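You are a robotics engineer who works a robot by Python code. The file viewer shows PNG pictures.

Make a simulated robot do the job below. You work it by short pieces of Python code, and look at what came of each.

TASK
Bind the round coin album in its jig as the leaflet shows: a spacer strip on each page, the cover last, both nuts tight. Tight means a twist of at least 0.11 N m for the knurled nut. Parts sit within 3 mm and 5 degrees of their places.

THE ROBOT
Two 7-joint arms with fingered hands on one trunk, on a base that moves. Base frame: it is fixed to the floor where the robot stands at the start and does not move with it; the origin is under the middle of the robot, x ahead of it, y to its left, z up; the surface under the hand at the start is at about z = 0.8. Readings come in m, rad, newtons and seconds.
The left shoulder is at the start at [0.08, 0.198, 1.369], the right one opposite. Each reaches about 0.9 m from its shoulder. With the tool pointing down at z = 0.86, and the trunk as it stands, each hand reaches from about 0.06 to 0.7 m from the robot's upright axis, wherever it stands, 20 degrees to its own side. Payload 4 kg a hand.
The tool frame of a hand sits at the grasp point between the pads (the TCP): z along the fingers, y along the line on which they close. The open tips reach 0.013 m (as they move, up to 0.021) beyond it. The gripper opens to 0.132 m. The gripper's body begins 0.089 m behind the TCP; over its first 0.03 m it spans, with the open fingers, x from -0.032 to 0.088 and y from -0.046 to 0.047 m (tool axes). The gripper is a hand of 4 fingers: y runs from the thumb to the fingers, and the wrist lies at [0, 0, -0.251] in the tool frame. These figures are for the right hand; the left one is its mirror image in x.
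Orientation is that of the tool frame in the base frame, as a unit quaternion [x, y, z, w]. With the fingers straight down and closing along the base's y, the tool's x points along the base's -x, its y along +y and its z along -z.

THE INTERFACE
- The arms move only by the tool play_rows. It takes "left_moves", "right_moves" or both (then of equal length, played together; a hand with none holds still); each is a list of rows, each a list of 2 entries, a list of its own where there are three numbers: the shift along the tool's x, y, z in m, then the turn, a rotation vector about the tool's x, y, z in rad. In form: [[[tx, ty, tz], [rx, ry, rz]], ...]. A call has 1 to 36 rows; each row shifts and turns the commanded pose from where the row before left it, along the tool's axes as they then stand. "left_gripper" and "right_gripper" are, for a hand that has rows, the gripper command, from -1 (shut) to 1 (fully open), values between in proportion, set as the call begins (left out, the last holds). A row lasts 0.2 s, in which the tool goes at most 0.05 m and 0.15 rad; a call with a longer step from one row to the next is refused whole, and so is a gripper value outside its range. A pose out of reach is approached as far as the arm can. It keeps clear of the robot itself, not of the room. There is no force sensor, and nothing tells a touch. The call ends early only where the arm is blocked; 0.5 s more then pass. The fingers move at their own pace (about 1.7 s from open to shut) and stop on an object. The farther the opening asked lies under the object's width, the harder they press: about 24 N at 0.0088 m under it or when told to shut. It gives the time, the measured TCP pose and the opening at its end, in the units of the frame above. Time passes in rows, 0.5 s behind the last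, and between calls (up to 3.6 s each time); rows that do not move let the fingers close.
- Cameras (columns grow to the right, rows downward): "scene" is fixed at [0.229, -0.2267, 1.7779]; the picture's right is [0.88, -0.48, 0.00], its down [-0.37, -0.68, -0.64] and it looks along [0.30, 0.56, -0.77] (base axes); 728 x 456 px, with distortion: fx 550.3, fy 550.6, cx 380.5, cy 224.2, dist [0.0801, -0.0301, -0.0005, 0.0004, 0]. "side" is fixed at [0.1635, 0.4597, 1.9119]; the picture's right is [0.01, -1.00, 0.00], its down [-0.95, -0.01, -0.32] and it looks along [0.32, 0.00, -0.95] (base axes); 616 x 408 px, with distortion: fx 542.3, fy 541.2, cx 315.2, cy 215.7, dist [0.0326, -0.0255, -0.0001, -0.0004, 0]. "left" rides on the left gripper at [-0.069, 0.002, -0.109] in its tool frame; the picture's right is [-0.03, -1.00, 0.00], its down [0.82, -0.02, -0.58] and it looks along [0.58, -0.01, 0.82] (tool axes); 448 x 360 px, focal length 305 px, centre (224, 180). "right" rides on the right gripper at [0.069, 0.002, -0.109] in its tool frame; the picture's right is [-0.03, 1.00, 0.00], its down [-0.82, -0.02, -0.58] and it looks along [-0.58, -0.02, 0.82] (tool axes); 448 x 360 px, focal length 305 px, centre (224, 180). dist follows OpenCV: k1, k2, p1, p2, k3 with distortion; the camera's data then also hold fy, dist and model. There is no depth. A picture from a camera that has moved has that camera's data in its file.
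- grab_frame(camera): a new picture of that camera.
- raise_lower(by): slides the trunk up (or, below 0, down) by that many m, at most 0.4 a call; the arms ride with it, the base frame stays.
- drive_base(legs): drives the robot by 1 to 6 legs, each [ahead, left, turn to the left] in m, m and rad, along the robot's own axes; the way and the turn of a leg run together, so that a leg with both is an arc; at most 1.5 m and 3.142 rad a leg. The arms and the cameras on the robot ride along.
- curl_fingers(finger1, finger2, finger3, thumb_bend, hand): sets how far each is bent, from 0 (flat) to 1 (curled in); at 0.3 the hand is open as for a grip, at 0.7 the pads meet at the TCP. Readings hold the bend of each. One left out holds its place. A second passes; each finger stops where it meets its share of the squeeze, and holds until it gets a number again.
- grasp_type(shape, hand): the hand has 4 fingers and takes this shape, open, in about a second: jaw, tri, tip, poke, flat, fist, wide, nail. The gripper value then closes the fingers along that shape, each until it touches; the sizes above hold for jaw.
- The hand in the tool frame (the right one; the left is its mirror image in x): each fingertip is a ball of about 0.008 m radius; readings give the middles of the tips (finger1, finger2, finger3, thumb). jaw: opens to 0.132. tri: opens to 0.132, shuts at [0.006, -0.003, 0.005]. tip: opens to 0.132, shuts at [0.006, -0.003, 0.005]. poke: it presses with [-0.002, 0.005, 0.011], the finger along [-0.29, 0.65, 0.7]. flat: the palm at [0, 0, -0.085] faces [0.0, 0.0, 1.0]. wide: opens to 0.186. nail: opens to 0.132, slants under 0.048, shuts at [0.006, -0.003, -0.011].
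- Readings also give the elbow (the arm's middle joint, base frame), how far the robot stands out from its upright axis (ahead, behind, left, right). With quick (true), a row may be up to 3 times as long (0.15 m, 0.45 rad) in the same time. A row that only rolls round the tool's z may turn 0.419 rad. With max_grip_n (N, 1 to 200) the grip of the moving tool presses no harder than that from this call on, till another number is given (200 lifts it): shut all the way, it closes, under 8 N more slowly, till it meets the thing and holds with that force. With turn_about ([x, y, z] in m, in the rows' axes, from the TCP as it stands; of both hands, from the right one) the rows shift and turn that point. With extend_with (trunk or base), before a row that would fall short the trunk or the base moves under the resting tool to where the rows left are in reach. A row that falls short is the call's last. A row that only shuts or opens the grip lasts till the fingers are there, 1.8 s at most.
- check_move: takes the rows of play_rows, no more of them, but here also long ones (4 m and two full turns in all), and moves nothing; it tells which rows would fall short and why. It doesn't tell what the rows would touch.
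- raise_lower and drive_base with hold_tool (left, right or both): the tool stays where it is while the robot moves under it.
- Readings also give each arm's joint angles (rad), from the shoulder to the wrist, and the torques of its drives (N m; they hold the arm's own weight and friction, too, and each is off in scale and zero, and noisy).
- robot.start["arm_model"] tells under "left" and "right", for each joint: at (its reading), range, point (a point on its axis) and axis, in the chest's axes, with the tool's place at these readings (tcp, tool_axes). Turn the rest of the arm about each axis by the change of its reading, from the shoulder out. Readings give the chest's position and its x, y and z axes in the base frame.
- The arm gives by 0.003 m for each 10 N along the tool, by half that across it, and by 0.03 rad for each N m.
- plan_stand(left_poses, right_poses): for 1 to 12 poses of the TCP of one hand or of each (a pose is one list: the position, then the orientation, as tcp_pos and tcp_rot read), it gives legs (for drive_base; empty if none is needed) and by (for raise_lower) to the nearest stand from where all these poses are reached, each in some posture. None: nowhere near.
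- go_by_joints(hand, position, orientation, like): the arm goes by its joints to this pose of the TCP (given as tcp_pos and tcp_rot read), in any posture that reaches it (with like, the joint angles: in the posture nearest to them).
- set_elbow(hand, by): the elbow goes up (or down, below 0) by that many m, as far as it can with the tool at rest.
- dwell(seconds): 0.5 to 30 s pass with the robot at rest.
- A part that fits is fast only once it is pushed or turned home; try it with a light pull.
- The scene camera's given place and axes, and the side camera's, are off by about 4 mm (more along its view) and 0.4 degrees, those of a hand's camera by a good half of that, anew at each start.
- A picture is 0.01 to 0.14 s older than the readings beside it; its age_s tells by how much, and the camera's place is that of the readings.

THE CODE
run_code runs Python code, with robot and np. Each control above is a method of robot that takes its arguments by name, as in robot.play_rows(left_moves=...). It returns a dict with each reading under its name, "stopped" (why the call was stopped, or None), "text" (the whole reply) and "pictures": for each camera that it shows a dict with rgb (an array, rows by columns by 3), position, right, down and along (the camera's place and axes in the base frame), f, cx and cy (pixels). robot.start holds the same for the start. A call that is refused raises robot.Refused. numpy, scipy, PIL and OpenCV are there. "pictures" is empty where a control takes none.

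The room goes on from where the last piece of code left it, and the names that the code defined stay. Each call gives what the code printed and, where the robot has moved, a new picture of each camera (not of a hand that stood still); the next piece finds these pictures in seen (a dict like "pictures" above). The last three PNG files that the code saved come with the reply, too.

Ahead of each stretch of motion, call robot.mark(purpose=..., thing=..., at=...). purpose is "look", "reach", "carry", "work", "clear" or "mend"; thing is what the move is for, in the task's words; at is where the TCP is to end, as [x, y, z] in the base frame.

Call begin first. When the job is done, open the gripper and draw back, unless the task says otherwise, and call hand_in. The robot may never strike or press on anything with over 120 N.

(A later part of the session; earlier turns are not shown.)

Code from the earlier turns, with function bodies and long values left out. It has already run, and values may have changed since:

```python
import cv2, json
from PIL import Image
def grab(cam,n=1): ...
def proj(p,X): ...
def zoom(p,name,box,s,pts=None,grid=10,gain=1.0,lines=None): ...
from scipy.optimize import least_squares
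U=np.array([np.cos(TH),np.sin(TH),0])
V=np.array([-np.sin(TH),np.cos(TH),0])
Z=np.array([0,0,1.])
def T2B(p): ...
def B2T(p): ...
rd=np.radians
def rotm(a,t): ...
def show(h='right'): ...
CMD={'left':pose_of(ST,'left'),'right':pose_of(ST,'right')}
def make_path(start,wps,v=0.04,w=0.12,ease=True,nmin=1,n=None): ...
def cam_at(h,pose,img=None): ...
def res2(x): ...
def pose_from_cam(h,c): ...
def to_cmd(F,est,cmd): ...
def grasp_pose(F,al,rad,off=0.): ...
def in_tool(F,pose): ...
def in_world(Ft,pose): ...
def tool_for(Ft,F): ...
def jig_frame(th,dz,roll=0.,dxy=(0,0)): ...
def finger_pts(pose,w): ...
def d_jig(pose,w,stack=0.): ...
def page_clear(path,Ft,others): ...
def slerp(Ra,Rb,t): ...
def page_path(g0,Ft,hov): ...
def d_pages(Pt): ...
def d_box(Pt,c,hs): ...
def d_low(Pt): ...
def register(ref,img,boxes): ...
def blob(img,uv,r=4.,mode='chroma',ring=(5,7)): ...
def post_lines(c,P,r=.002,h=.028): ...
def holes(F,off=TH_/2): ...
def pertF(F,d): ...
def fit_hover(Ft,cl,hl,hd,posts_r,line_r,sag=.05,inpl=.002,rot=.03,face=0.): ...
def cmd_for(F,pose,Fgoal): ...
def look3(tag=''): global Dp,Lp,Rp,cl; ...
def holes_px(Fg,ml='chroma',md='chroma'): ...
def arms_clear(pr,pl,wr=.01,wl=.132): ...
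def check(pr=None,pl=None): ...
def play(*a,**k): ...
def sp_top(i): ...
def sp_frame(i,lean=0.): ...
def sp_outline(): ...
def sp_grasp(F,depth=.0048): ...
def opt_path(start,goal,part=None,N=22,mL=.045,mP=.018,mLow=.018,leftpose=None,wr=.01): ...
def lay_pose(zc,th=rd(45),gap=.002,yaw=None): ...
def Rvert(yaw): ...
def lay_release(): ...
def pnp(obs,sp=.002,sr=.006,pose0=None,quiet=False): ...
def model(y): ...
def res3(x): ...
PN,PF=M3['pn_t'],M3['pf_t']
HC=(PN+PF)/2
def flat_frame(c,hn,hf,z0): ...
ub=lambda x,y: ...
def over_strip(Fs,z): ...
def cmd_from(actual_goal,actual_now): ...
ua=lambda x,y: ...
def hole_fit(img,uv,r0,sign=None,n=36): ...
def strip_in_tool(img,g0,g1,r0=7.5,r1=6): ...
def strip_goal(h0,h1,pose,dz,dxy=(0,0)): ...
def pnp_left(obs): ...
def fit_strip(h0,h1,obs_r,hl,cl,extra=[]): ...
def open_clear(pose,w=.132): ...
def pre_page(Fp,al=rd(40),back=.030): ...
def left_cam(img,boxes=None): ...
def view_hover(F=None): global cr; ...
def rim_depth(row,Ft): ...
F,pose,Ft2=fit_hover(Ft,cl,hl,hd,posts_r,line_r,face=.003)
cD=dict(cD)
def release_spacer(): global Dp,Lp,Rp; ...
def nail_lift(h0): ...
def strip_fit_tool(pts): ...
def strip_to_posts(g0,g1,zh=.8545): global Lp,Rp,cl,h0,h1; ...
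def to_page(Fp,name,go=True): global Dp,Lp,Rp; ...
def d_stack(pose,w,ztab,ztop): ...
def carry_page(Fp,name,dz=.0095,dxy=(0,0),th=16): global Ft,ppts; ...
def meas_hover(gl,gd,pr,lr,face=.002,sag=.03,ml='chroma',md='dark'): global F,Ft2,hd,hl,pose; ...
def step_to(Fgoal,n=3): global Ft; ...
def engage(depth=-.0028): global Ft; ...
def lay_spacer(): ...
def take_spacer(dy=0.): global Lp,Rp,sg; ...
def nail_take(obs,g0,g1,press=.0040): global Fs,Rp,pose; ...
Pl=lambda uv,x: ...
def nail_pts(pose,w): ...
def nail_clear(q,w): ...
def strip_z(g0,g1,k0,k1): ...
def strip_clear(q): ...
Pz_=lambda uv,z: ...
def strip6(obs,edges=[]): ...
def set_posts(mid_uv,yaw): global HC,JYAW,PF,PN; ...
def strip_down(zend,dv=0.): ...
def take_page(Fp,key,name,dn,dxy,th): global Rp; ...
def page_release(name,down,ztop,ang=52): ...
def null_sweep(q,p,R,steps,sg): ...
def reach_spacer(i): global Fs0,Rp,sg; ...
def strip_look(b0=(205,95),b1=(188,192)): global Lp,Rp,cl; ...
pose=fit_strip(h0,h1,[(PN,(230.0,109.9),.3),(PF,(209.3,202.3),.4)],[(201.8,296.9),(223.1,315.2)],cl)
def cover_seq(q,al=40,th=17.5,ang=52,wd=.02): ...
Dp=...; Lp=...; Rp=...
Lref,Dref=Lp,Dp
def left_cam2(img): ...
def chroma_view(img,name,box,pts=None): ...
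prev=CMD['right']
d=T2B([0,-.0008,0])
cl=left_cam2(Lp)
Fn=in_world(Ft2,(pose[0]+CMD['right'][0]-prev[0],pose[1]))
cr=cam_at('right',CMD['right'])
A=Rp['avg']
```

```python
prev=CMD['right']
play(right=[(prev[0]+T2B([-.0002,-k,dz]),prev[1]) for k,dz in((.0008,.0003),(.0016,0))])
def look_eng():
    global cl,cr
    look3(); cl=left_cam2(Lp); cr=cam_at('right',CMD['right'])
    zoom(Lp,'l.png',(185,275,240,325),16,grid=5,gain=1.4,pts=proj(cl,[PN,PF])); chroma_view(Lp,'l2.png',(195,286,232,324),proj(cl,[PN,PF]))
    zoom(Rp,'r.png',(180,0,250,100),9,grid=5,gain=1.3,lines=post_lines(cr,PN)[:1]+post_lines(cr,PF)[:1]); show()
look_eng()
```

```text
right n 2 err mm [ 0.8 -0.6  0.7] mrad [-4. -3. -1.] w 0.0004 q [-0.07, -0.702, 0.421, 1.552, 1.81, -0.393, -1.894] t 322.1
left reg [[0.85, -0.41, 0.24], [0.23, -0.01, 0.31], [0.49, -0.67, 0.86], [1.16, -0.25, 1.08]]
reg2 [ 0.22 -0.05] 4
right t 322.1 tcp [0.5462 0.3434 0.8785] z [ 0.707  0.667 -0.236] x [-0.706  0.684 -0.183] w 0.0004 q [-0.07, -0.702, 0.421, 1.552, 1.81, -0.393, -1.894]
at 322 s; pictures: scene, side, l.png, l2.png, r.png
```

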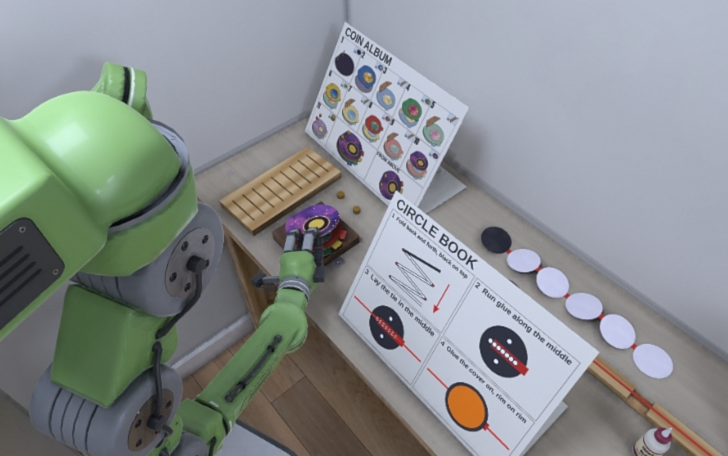

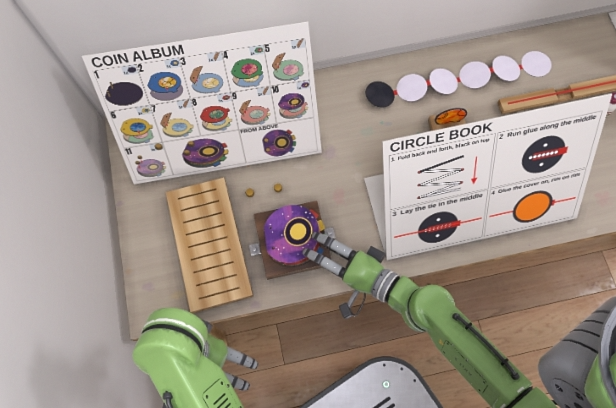

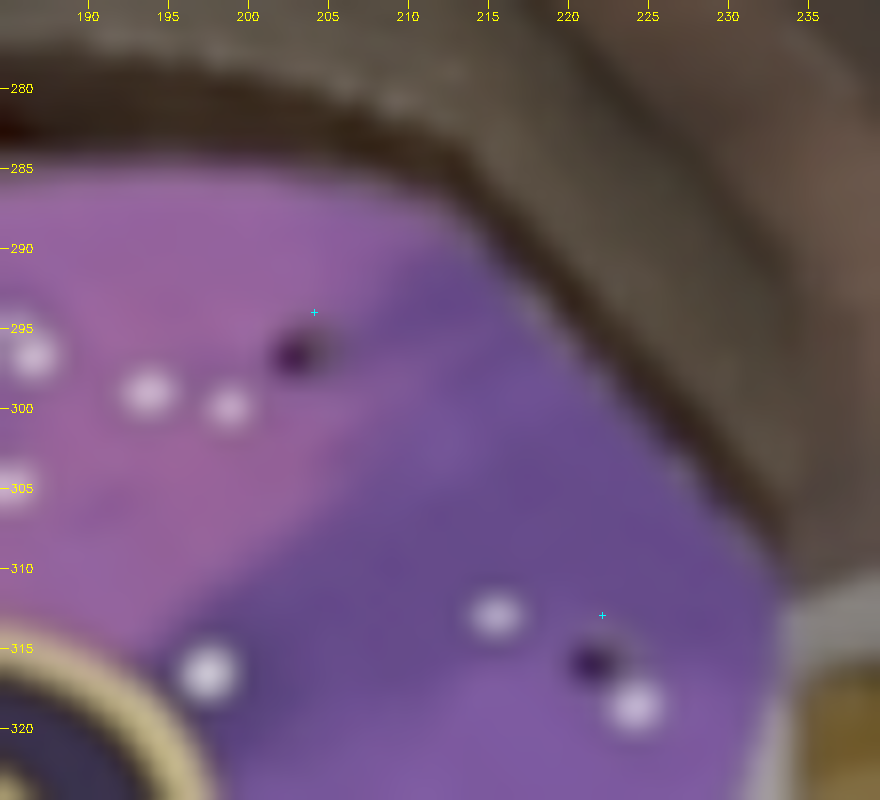

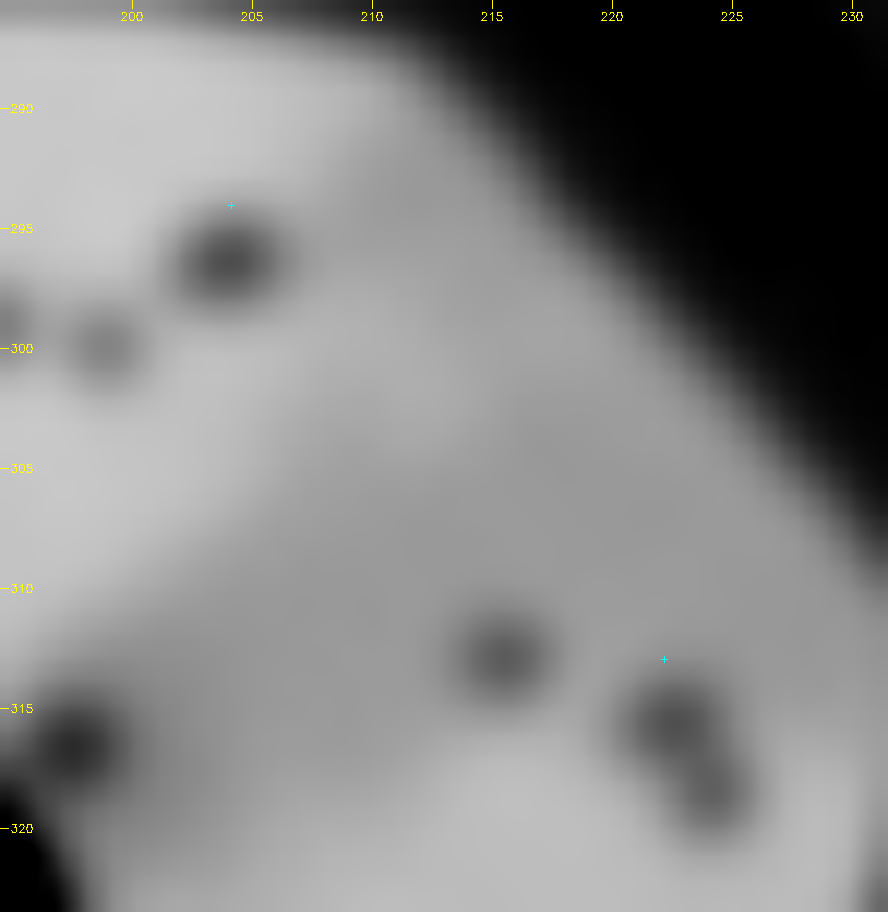

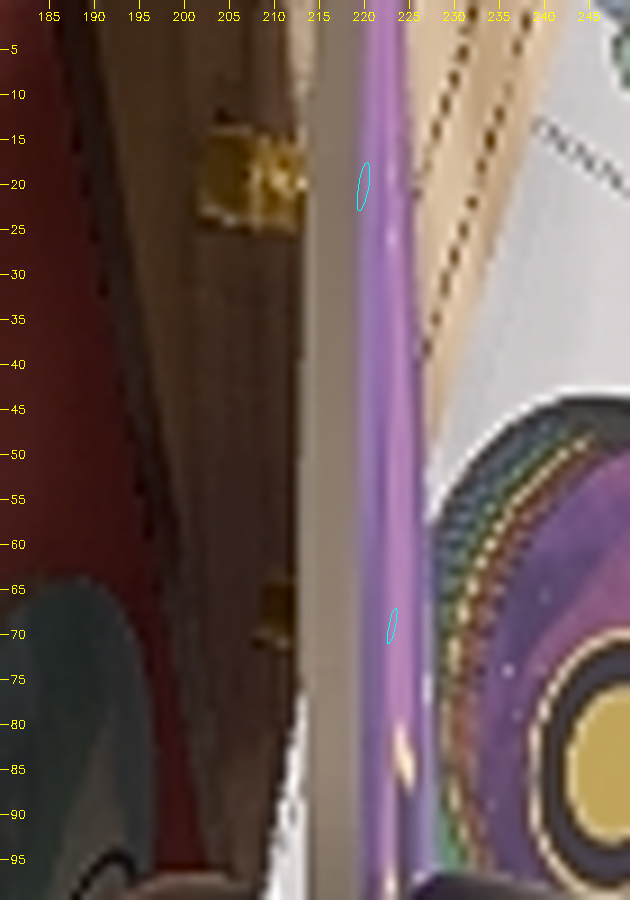

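```python
Dp=grab('side',40); Lp=grab('left',30); cl=left_cam2(Lp)
def gfit(img,c0,others=(),R_=4):
    A=img['avg']; C=(A[...,0]+A[...,2])/2-A[...,1]
    cs=[c0]+list(others); x0_=int(min(c[0] for c in cs))-R_; x1_=int(max(c[0] for c in cs))+R_+2; y0_=int(min(c[1] for c in cs))-R_; y1_=int(max(c[1] for c in cs))+R_+2
    yy,xx=np.mgrid[y0_:y1_,x0_:x1_]; P=C[y0_:y1_,x0_:x1_]; m=np.min([np.hypot(xx-c[0],yy-c[1]) for c in cs],0)<=R_
    def f(x):
        o=x[0]+x[1]*(xx-c0[0])+x[2]*(yy-c0[1])
        for i in range(len(cs)):
            a,u,v,s=x[3+4*i:7+4*i]; o=o*(1-a*np.exp(-((xx-u)**2+(yy-v)**2)/(2*s*s)))
        return (o-P)[m]
    s=least_squares(f,np.r_[np.median(P),0,0,np.concatenate([[.5,*c,1.4] for c in cs])]); print(np.round(s.x[3:],2),'rms %.1f'%np.sqrt((s.fun**2).mean())); return s.x[4:6]
hl_=[gfit(Lp,(204,296.4),[(199,299.8)]),gfit(Lp,(222.6,315.6),[(224.2,318.5)])]
hd_=[gfit(Dp,(272.6,247.3),[(276,247),(278,248.5)],3),gfit(Dp,(270,226.8),[(270,223.7)],3)]
def tri2(a,b):
    s=least_squares(lambda X:np.r_[proj(cl,X)[0]-a,proj(cD,X)[0]-b],HC); return s.x,s.fun
for a,b,P in zip(hl_,hd_,(PN,PF)):
    X,r=tri2(a,b); print(np.round(B2T(X-P)*1e3,2),np.round(r,2))
chroma_view(Dp,'d.png',(260,218,290,255),proj(cD,[PN,PF])); zoom(Dp,'d2.png',(260,218,290,255),24,grid=5,gain=1.3,pts=proj(cD,[PN,PF]))
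S=robot.start['pictures']['side']
print(np.round(register(Dref,Dp,[(246,240,262,258),(255,262,300,285),(240,180,290,200)]),2))
```

```text
reg2 [ 0.22 -0.05] 4
[  0.6  204.04 296.43   1.7    0.42 197.81 299.79   3.04] rms 1.7
[  0.52 222.72 315.68   1.77   0.41 224.28 318.84   1.4 ] rms 0.7
[  0.5  272.74 247.61   1.53   1.26 279.53 202.15  51.04   0.81 279.46 250.1    7.93] rms 1.0
[  0.38 269.68 227.27   1.42   0.13 270.06 224.17   1.16] rms 0.6
[-0.34  0.02  3.22] [-0.21 -0.06 -0.32 -0.21]
[-0.66  0.85  4.04] [-0.25 -0.06 -0.38 -0.22]
[[-0.01 -0.04  0.06]
 [ 0.15 -0.1   0.28]
 [ 0.    0.08  0.27]]
at 322 s; pictures: d.png, d2.png
```

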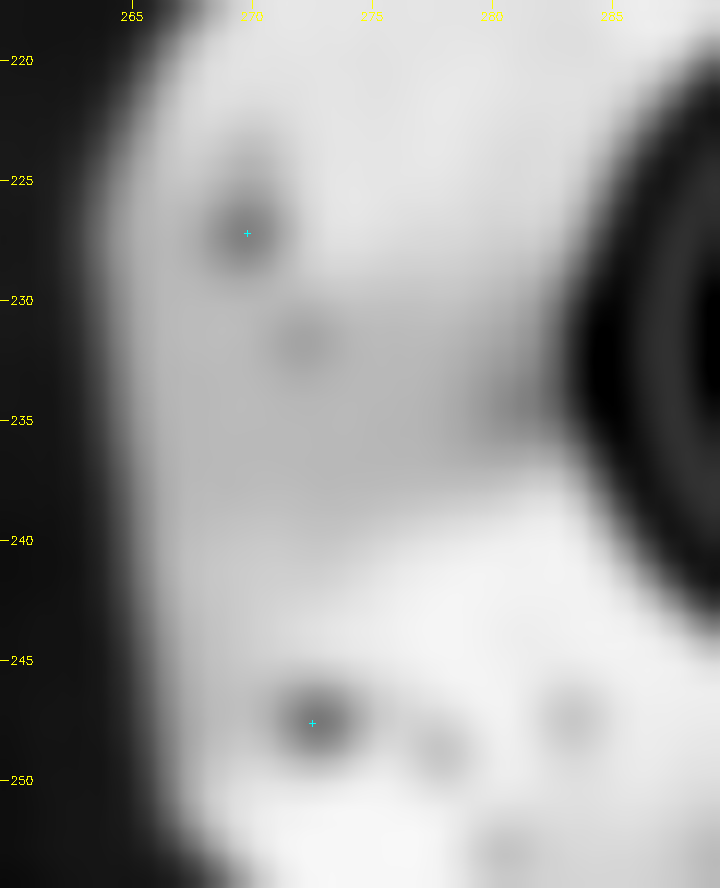

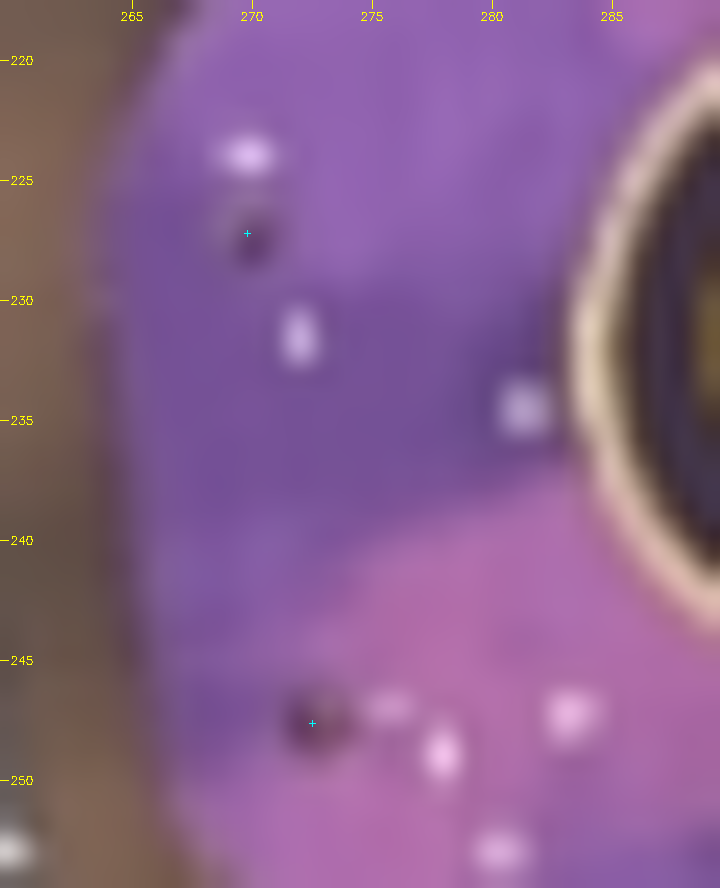

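```python
print(np.round(register(Lref,Lp,[(126,280,140,298),(168,260,212,274),(100,255,128,290)]),2))
prev=CMD['right']; Rd=rotm(Z,rd(-.9)); piv=PN
tg=(piv+Rd@(prev[0]-piv)+T2B([.0005,.0005,0]),Rd@prev[1]); print(np.round(B2T(tg[0]-prev[0])*1e3,2))
play(right=make_path(prev,[tg],n=2))
def meas_cov(gl=None,gd=None):
    global Dp,Lp,Rp,cl,hl_,hd_,cr
    Dp=grab('side',30); Lp=grab('left',24); Rp=grab('right',6); cl=left_cam2(Lp); gl=gl or hl_; gd=gd or hd_; cr=cam_at('right',CMD['right'])
    hl_=[gfit(Lp,gl[0],[gl[0]+np.array([-5,3.4])]),gfit(Lp,gl[1],[gl[1]+np.array([1.6,3.1])])]
    hd_=[gfit(Dp,gd[0],[],2),gfit(Dp,gd[1],[gd[1]+np.array([.3,-3.1])],3)]
    for a,b,P in zip(hl_,hd_,(PN,PF)):
        X,r=tri2(a,b); print('top-face hole - tip',np.round(B2T(X-P)*1e3,2),np.round(r,2),'left d',np.round(a-proj(cl,P)[0],2))
    zoom(Lp,'l.png',(185,275,240,325),16,grid=5,gain=1.4,pts=proj(cl,[PN,PF])); zoom(Rp,'r.png',(180,0,250,100),9,grid=5,gain=1.3,lines=post_lines(cr,PN)[:1]+post_lines(cr,PF)[:1]); show()
meas_cov()
```

```text
[[ 0.3   1.03  0.96]
 [ 0.29 -0.07  0.42]
 [ 0.52 -0.28  0.65]]
[-0.76  0.84  0.  ]
right n 2 err mm [1.  0.2 0.5] mrad [-3. -3. -4.] w 0.0004 q [-0.103, -0.695, 0.4, 1.566, 1.836, -0.337, -1.932] t 322.9
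reg2 [ 0.32 -0.11] 4
[  0.6  204.7  295.88   1.65   0.55 196.2  298.94   5.61] rms 2.6
[  0.5  222.96 315.24   1.8    0.48 224.38 318.18   1.43] rms 0.6
[  0.85 271.82 247.35   4.08] rms 0.5
[  0.37 269.76 226.94   1.32   0.15 269.99 223.97   1.11] rms 0.6
top-face hole - tip [-0.07  1.    2.91] [0.07 0.02 0.11 0.07] left d [0.47 1.9 ]
top-face hole - tip [0.27 0.48 2.98] [-0.23 -0.06 -0.35 -0.2 ] left d [0.67 2.31]
right t 322.9 tcp [0.5456 0.345  0.8783] z [ 0.719  0.654 -0.235] x [-0.694  0.697 -0.182] w 0.0004 q [-0.103, -0.695, 0.4, 1.566, 1.836, -0.337, -1.932]
at 323 s; pictures: scene, side, l.png, r.png
```

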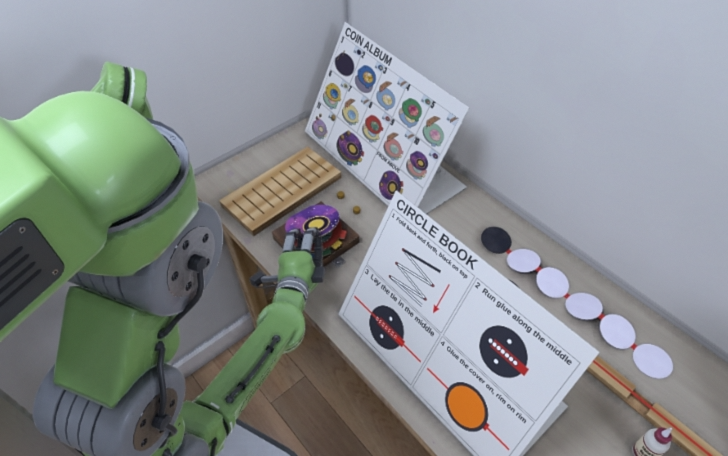

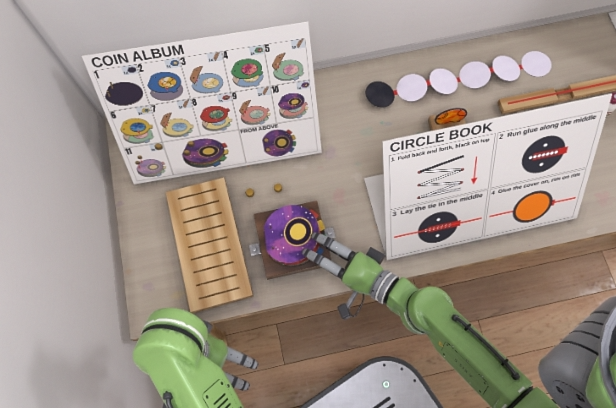

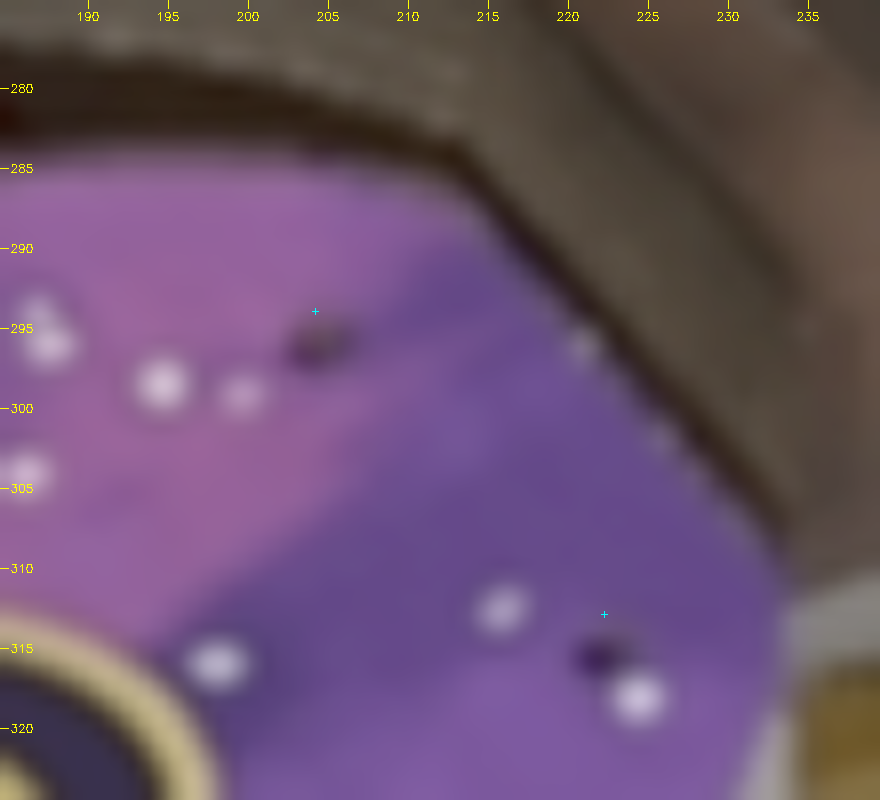

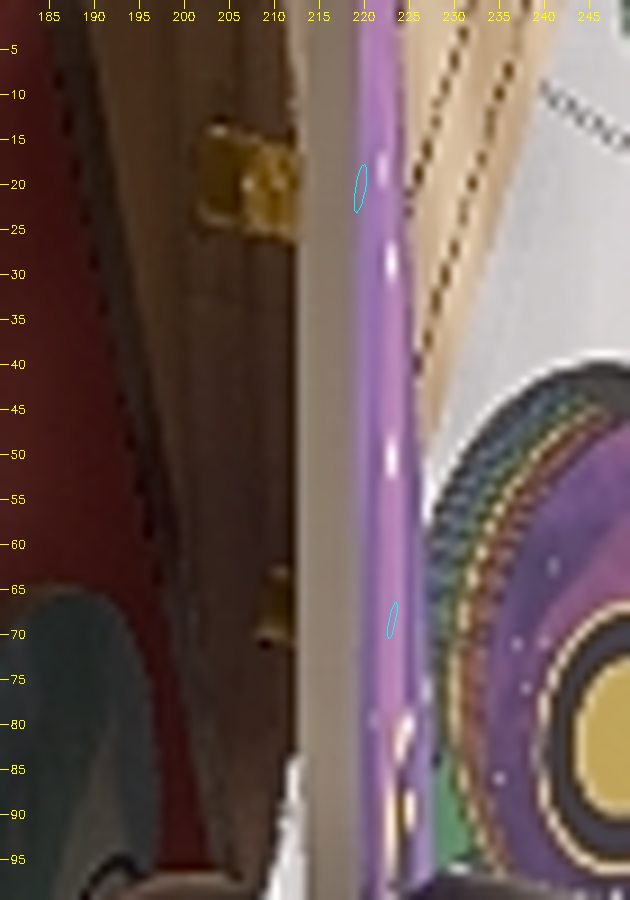

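```python
prev=CMD['right']
play(right=[(prev[0]-[0,0,k],prev[1]) for k in(.001,.0022,.0035)])
meas_cov([hl_[0]+[0,-1.5],hl_[1]+[0,-1.5]])
```

```text
right n 3 err mm [ 0.1 -0.6  0.3] mrad [-3. -3. -4.] w 0.0004 q [-0.101, -0.681, 0.379, 1.566, 1.859, -0.342, -1.955] t 323.8
reg2 [ 0.35 -0.12] 4
[  0.69 205.64 295.22   2.37   0.26 200.33 298.58   1.26] rms 3.4
[  0.5  223.   315.09   1.66   0.41 224.56 318.19   1.43] rms 0.5
[  0.57 272.63 247.38   1.72] rms 0.3
[  0.42 269.82 226.81   1.42   0.15 270.11 223.59   1.14] rms 0.5
top-face hole - tip [1.27 0.58 0.97] [-0.37 -0.11 -0.56 -0.38] left d [1.37 1.24]
top-face hole - tip [0.63 0.28 2.54] [-0.22 -0.05 -0.32 -0.19] left d [0.68 2.16]
right t 323.8 tcp [0.5447 0.3441 0.8746] z [ 0.719  0.654 -0.235] x [-0.694  0.697 -0.182] w 0.0004 q [-0.101, -0.681, 0.379, 1.566, 1.859, -0.342, -1.955]
at 324 s; pictures: scene, right, side, l.png, r.png
```

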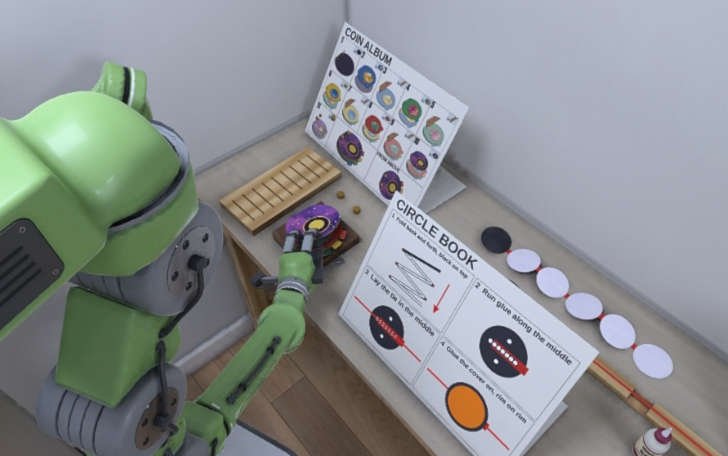

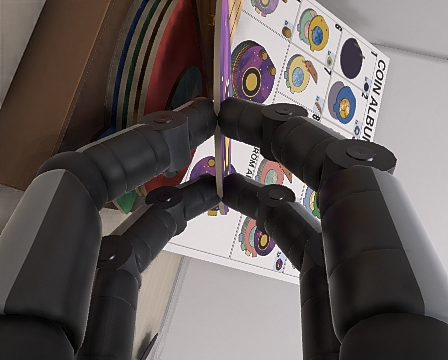

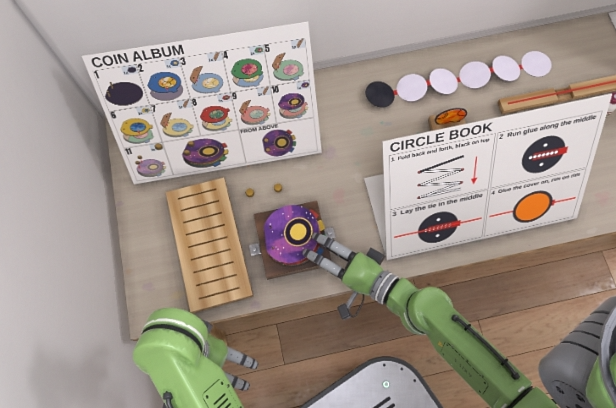

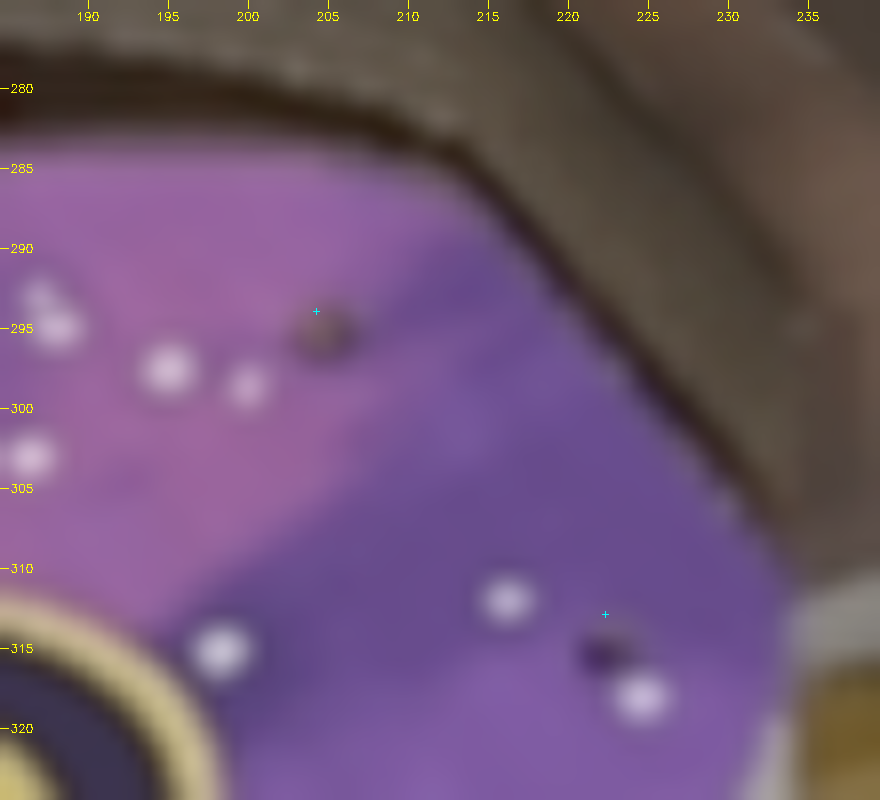

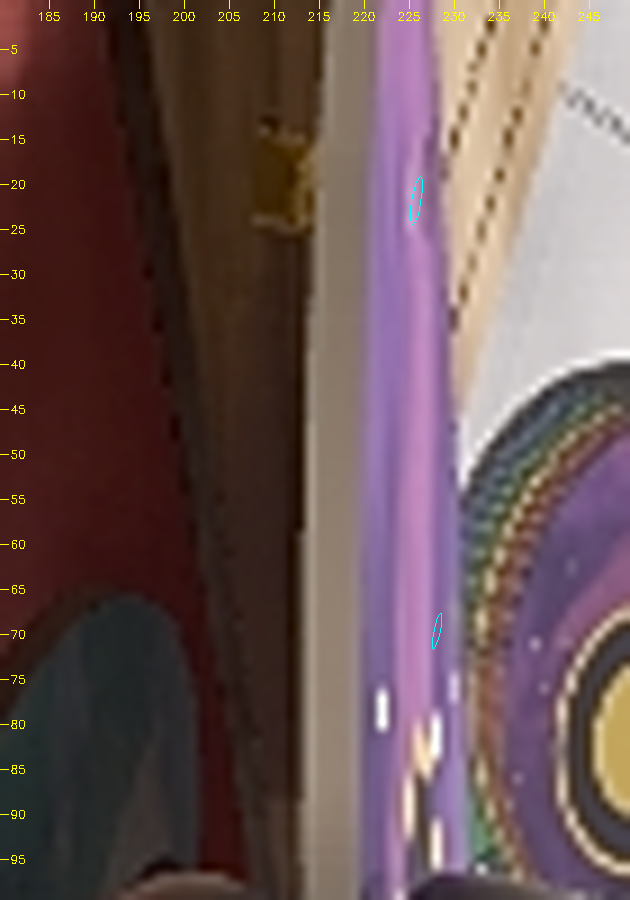

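```python
prev=CMD['right']; Rd=rotm(Z,rd(.4)); piv=PN
tg=(piv+Rd@(prev[0]-piv)+T2B([-.0006,.0001,0]),Rd@prev[1]); print(np.round(B2T(tg[0]-prev[0])*1e3,2))
play(right=[prev]+make_path(prev,[tg],n=3),rg=-1,max_grip_n=3)
Lp=grab('left',24); cl=left_cam2(Lp); Rp=grab('right',6); cr=cam_at('right',CMD['right']); Dp=grab('side',16)
zoom(Lp,'l.png',(185,275,240,325),16,grid=5,gain=1.4,pts=proj(cl,[PN,PF])); zoom(Rp,'r.png',(180,0,250,100),9,grid=5,gain=1.3,lines=post_lines(cr,PN)[:1]+post_lines(cr,PF)[:1]); show()
```

```text
[-0.04 -0.05  0.  ]
right n 4 err mm [ 0.3 -1.  -0.2] mrad [-4. -3. -0.] w 0.0004 q [-0.087, -0.682, 0.387, 1.557, 1.847, -0.365, -1.936] t 325.0
reg2 [ 0.44 -0.13] 4
right t 325.0 tcp [0.5448 0.3437 0.8741] z [ 0.712  0.661 -0.236] x [-0.701  0.69  -0.182] w 0.0004 q [-0.087, -0.682, 0.387, 1.557, 1.847, -0.365, -1.936]
at 325 s; pictures: scene, side, l.png, r.png
```

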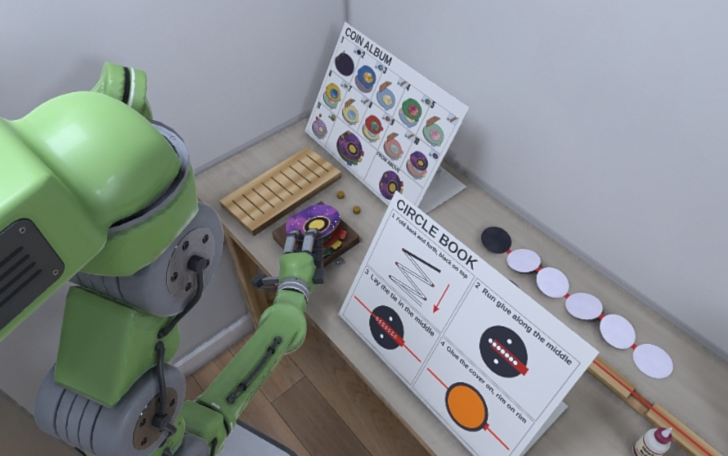

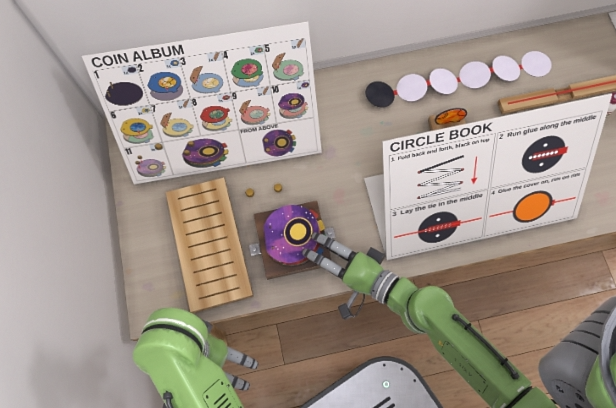

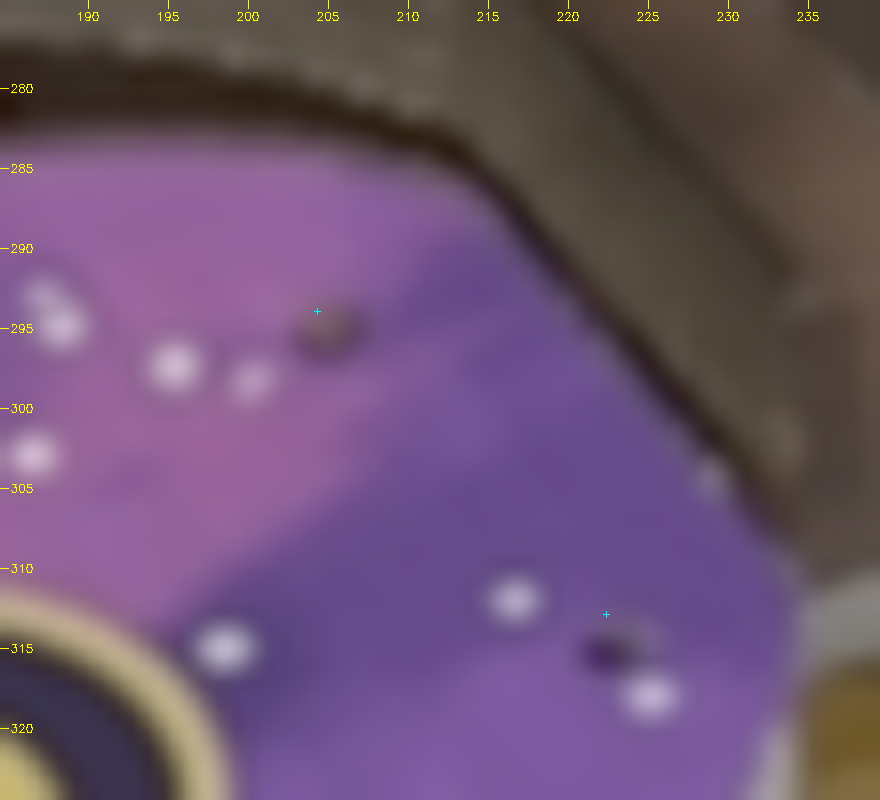

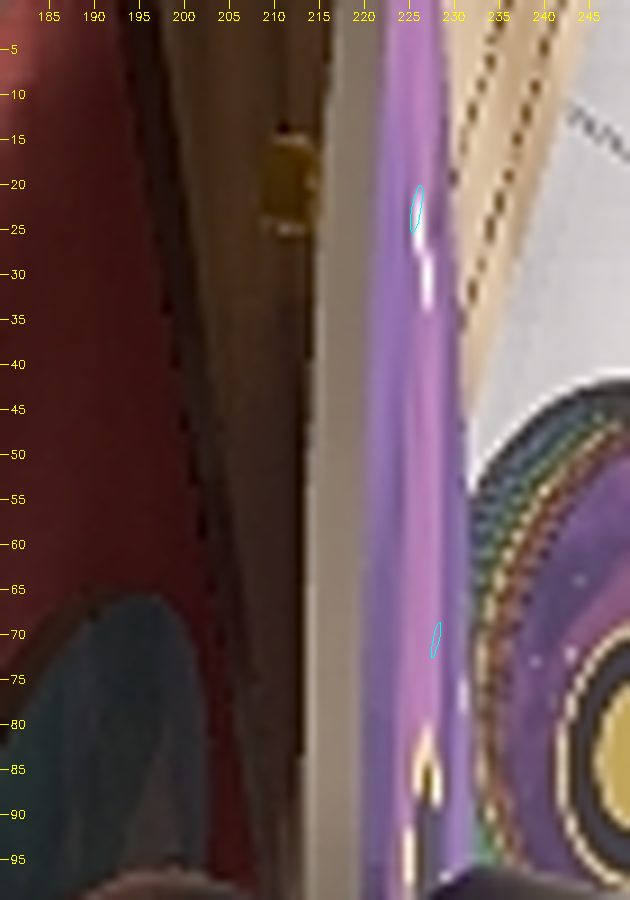

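```python
prev=CMD['right']
play(right=[(prev[0]+T2B([-k,.0001,0]),prev[1]) for k in(.0004,.0008,.0012,.0012)])
Lp=grab('left',24); cl=left_cam2(Lp); Rp=grab('right',6); cr=cam_at('right',CMD['right']); Dp=grab('side',16)
zoom(Lp,'l.png',(185,275,240,325),16,grid=5,gain=1.4,pts=proj(cl,[PN,PF])); zoom(Rp,'r.png',(180,0,250,100),9,grid=5,gain=1.3,lines=post_lines(cr,PN)[:1]+post_lines(cr,PF)[:1]); show()
```

```text
right n 4 err mm [-0.3  0.6  1.7] mrad [-1. -6. -1.] w 0.0004 q [-0.094, -0.686, 0.386, 1.562, 1.848, -0.356, -1.939] t 325.9
reg2 [ 0.51 -0.17] 4
right t 325.9 tcp [0.5431 0.3454 0.876 ] z [ 0.713  0.662 -0.231] x [-0.7    0.69  -0.182] w 0.0004 q [-0.094, -0.686, 0.386, 1.562, 1.848, -0.356, -1.939]
at 326 s; pictures: scene, side, l.png, r.png
```

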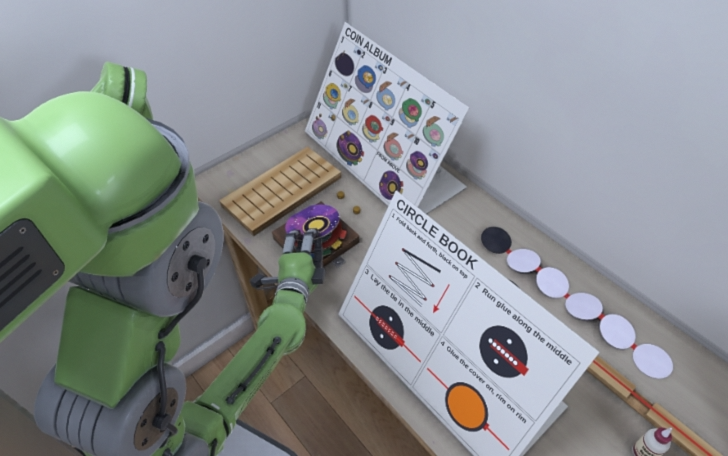

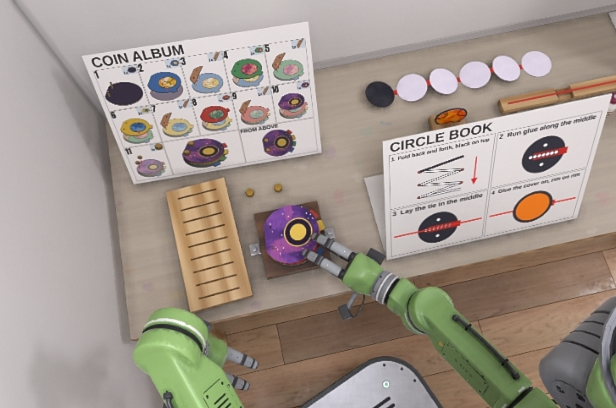

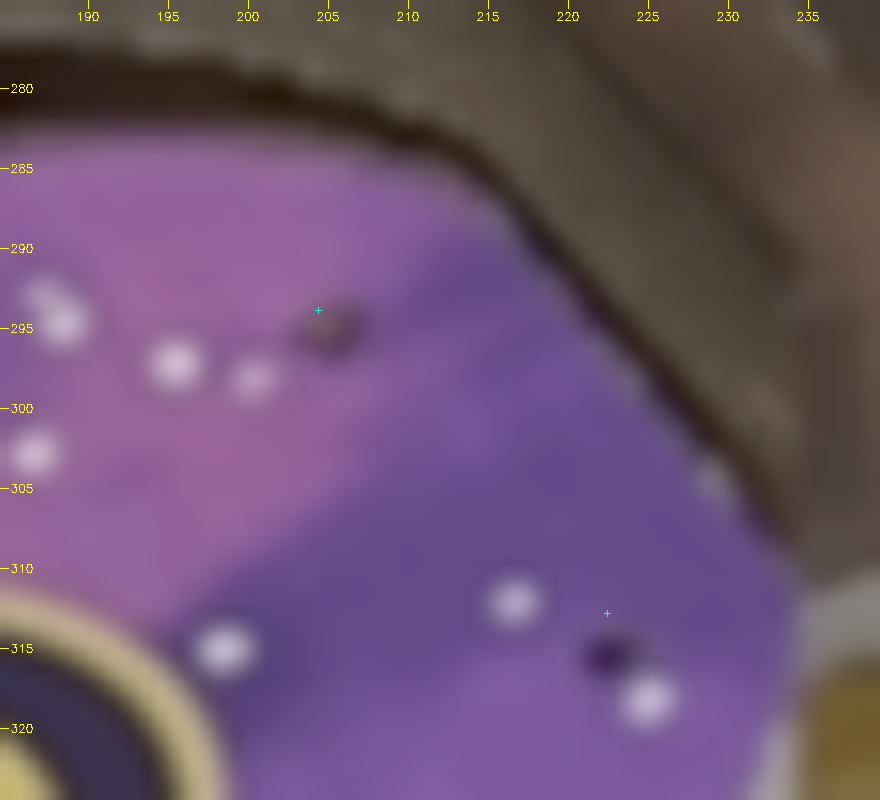

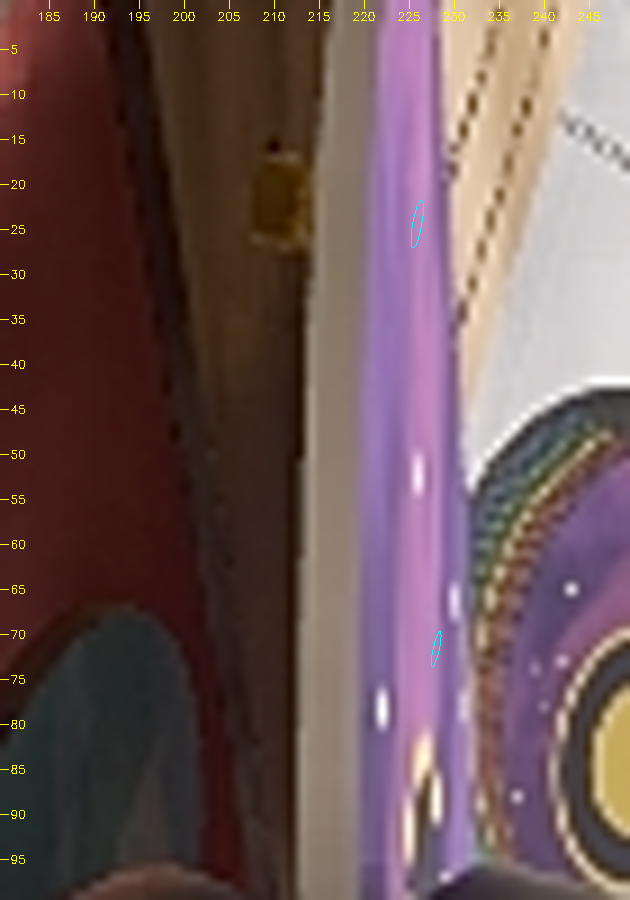

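```python
Rp=grab('right',24); Dp=grab('side',40); Lp=grab('left',30); cl=left_cam2(Lp)
def stretch(img,name,box,sx,sy,gain=1.2):
    a=img['avg'][box[1]:box[3],box[0]:box[2]]; a=np.clip(255*(np.clip(a,0,255)/255.)**(1/gain),0,255).astype(np.uint8)
    a=np.ascontiguousarray(cv2.resize(a,None,fx=sx,fy=sy,interpolation=cv2.INTER_CUBIC))
    for u in range((box[0]//5+1)*5,box[2],5): x=int((u-box[0]+.5)*sx); cv2.line(a,(x,0),(x,8),(255,255,0),1); cv2.putText(a,str(u),(x-12,20),0,.38,(255,255,0),1)
    for v in range((box[1]//5+1)*5,box[3],5): y=int((v-box[1]+.5)*sy); cv2.line(a,(0,y),(8,y),(255,255,0),1); cv2.putText(a,str(v),(10,y+4),0,.38,(255,255,0),1)
    Image.fromarray(a).save(name)
stretch(Rp,'r.png',(203,5,238,85),28,12,1.3)
A=Rp['avg']; C=(A[...,0]+A[...,2])/2-A[...,1]
for v in range(14,34): print(v,np.round(C[v,223:231]).astype(int),np.round(A[v,223:231].mean(1)).astype(int))
for v in range(62,80): print(v,np.round(C[v,226:233]).astype(int),np.round(A[v,226:233].mean(1)).astype(int))
chroma_view(Dp,'d.png',(260,218,290,255),proj(cD,[PN,PF])); chroma_view(Lp,'l.png',(195,286,232,324),proj(cl,[PN,PF]))
```

```text
reg2 [ 0.51 -0.17] 4
14 [55 57 59 60 56 41 21  5] [139 130 129 149 154 102 156 201]
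15 [55 57 58 60 56 42 23  7] [140 129 130 151 155  98 139 178]
16 [55 57 58 60 57 44 25  8] [140 128 133 150 158 101 145  86]
17 [55 56 58 60 58 45 27 10] [140 126 134 151 158 105 126 155]
18 [55 56 58 60 58 46 29 11] [139 125 136 153 160 108  93  77]
19 [55 56 57 60 58 47 29 11] [139 124 143 156 157 110 119  98]
20 [54 55 57 60 57 47 30 11] [138 122 140 155 155 110  86 172]
21 [54 55 58 60 57 47 30 11] [138 119 134 155 151 111  98 189]
22 [54 55 58 60 57 47 31 12] [138 119 136 153 148 111  97 185]
23 [54 55 58 59 56 47 31 12] [137 119 136 150 146 111  97 184]
24 [54 55 57 59 56 48 32 12] [136 120 136 148 145 113  98 181]
25 [54 55 57 59 56 48 33 14] [134 120 134 148 144 116 100 183]
26 [53 55 56 58 56 49 34 15] [132 122 133 146 144 118 101 167]
27 [53 55 57 58 57 50 35 16] [131 123 132 144 143 122 101 168]
28 [53 54 57 58 57 51 36 17] [128 124 130 145 141 127 102 167]
29 [52 54 56 58 58 52 38 18] [128 127 129 147 138 133 103 169]
30 [52 54 56 58 58 53 39 20] [125 128 129 149 138 138 105 151]
31 [52 54 56 58 58 54 41 21] [123 128 129 148 139 140 107 153]
32 [52 54 56 59 59 55 42 23] [123 127 128 148 141 143 107 138]
33 [52 54 56 59 60 55 44 25] [121 127 129 150 142 144 112 146]
62 [60 61 57 50 43 31 10] [148 145 153 109 112 117  72]
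63 [60 61 57 49 42 29  7] [149 149 150 107 113 115  74]
64 [60 61 56 47 39 26  6] [148 151 149 103 127 110  63]
65 [60 60 55 44 35 24  6] [148 152 146  99 194 106  93]
66 [60 60 54 42 32 23  7] [147 152 143  96 221 104  94]
67 [59 59 53 42 33 24 10] [146 150 144  94 204 107  81]
68 [59 59 54 44 36 26 12] [146 150 145  97 170 125  69]
69 [60 59 54 46 38 28 12] [145 148 144 101 106 130  81]
70 [60 59 54 46 39 27 11] [145 148 143 105 109 144  79]
71 [60 59 54 47 39 27 11] [147 148 141 106 109 142  80]
72 [60 58 53 47 40 29 13] [147 148 138 106 111 142  93]
73 [60 58 53 47 42 31 16] [147 147 137 105 112 132 101]
74 [60 59 53 47 43 33 17] [148 147 137 104 113 129 123]
75 [60 59 53 47 43 32 17] [149 148 137 104 113 125 139]
76 [60 58 53 47 42 31 16] [149 149 136 103 111 141 145]
77 [60 59 53 46 40 29 15] [149 149 137 101 111 187 140]
78 [60 58 52 46 40 29 16] [150 149 136  99 110 185 134]
79 [59 56 51 46 41 32 20] [149 150 133 100 115 190 130]
at 326 s; pictures: r.png, d.png, l.png
```

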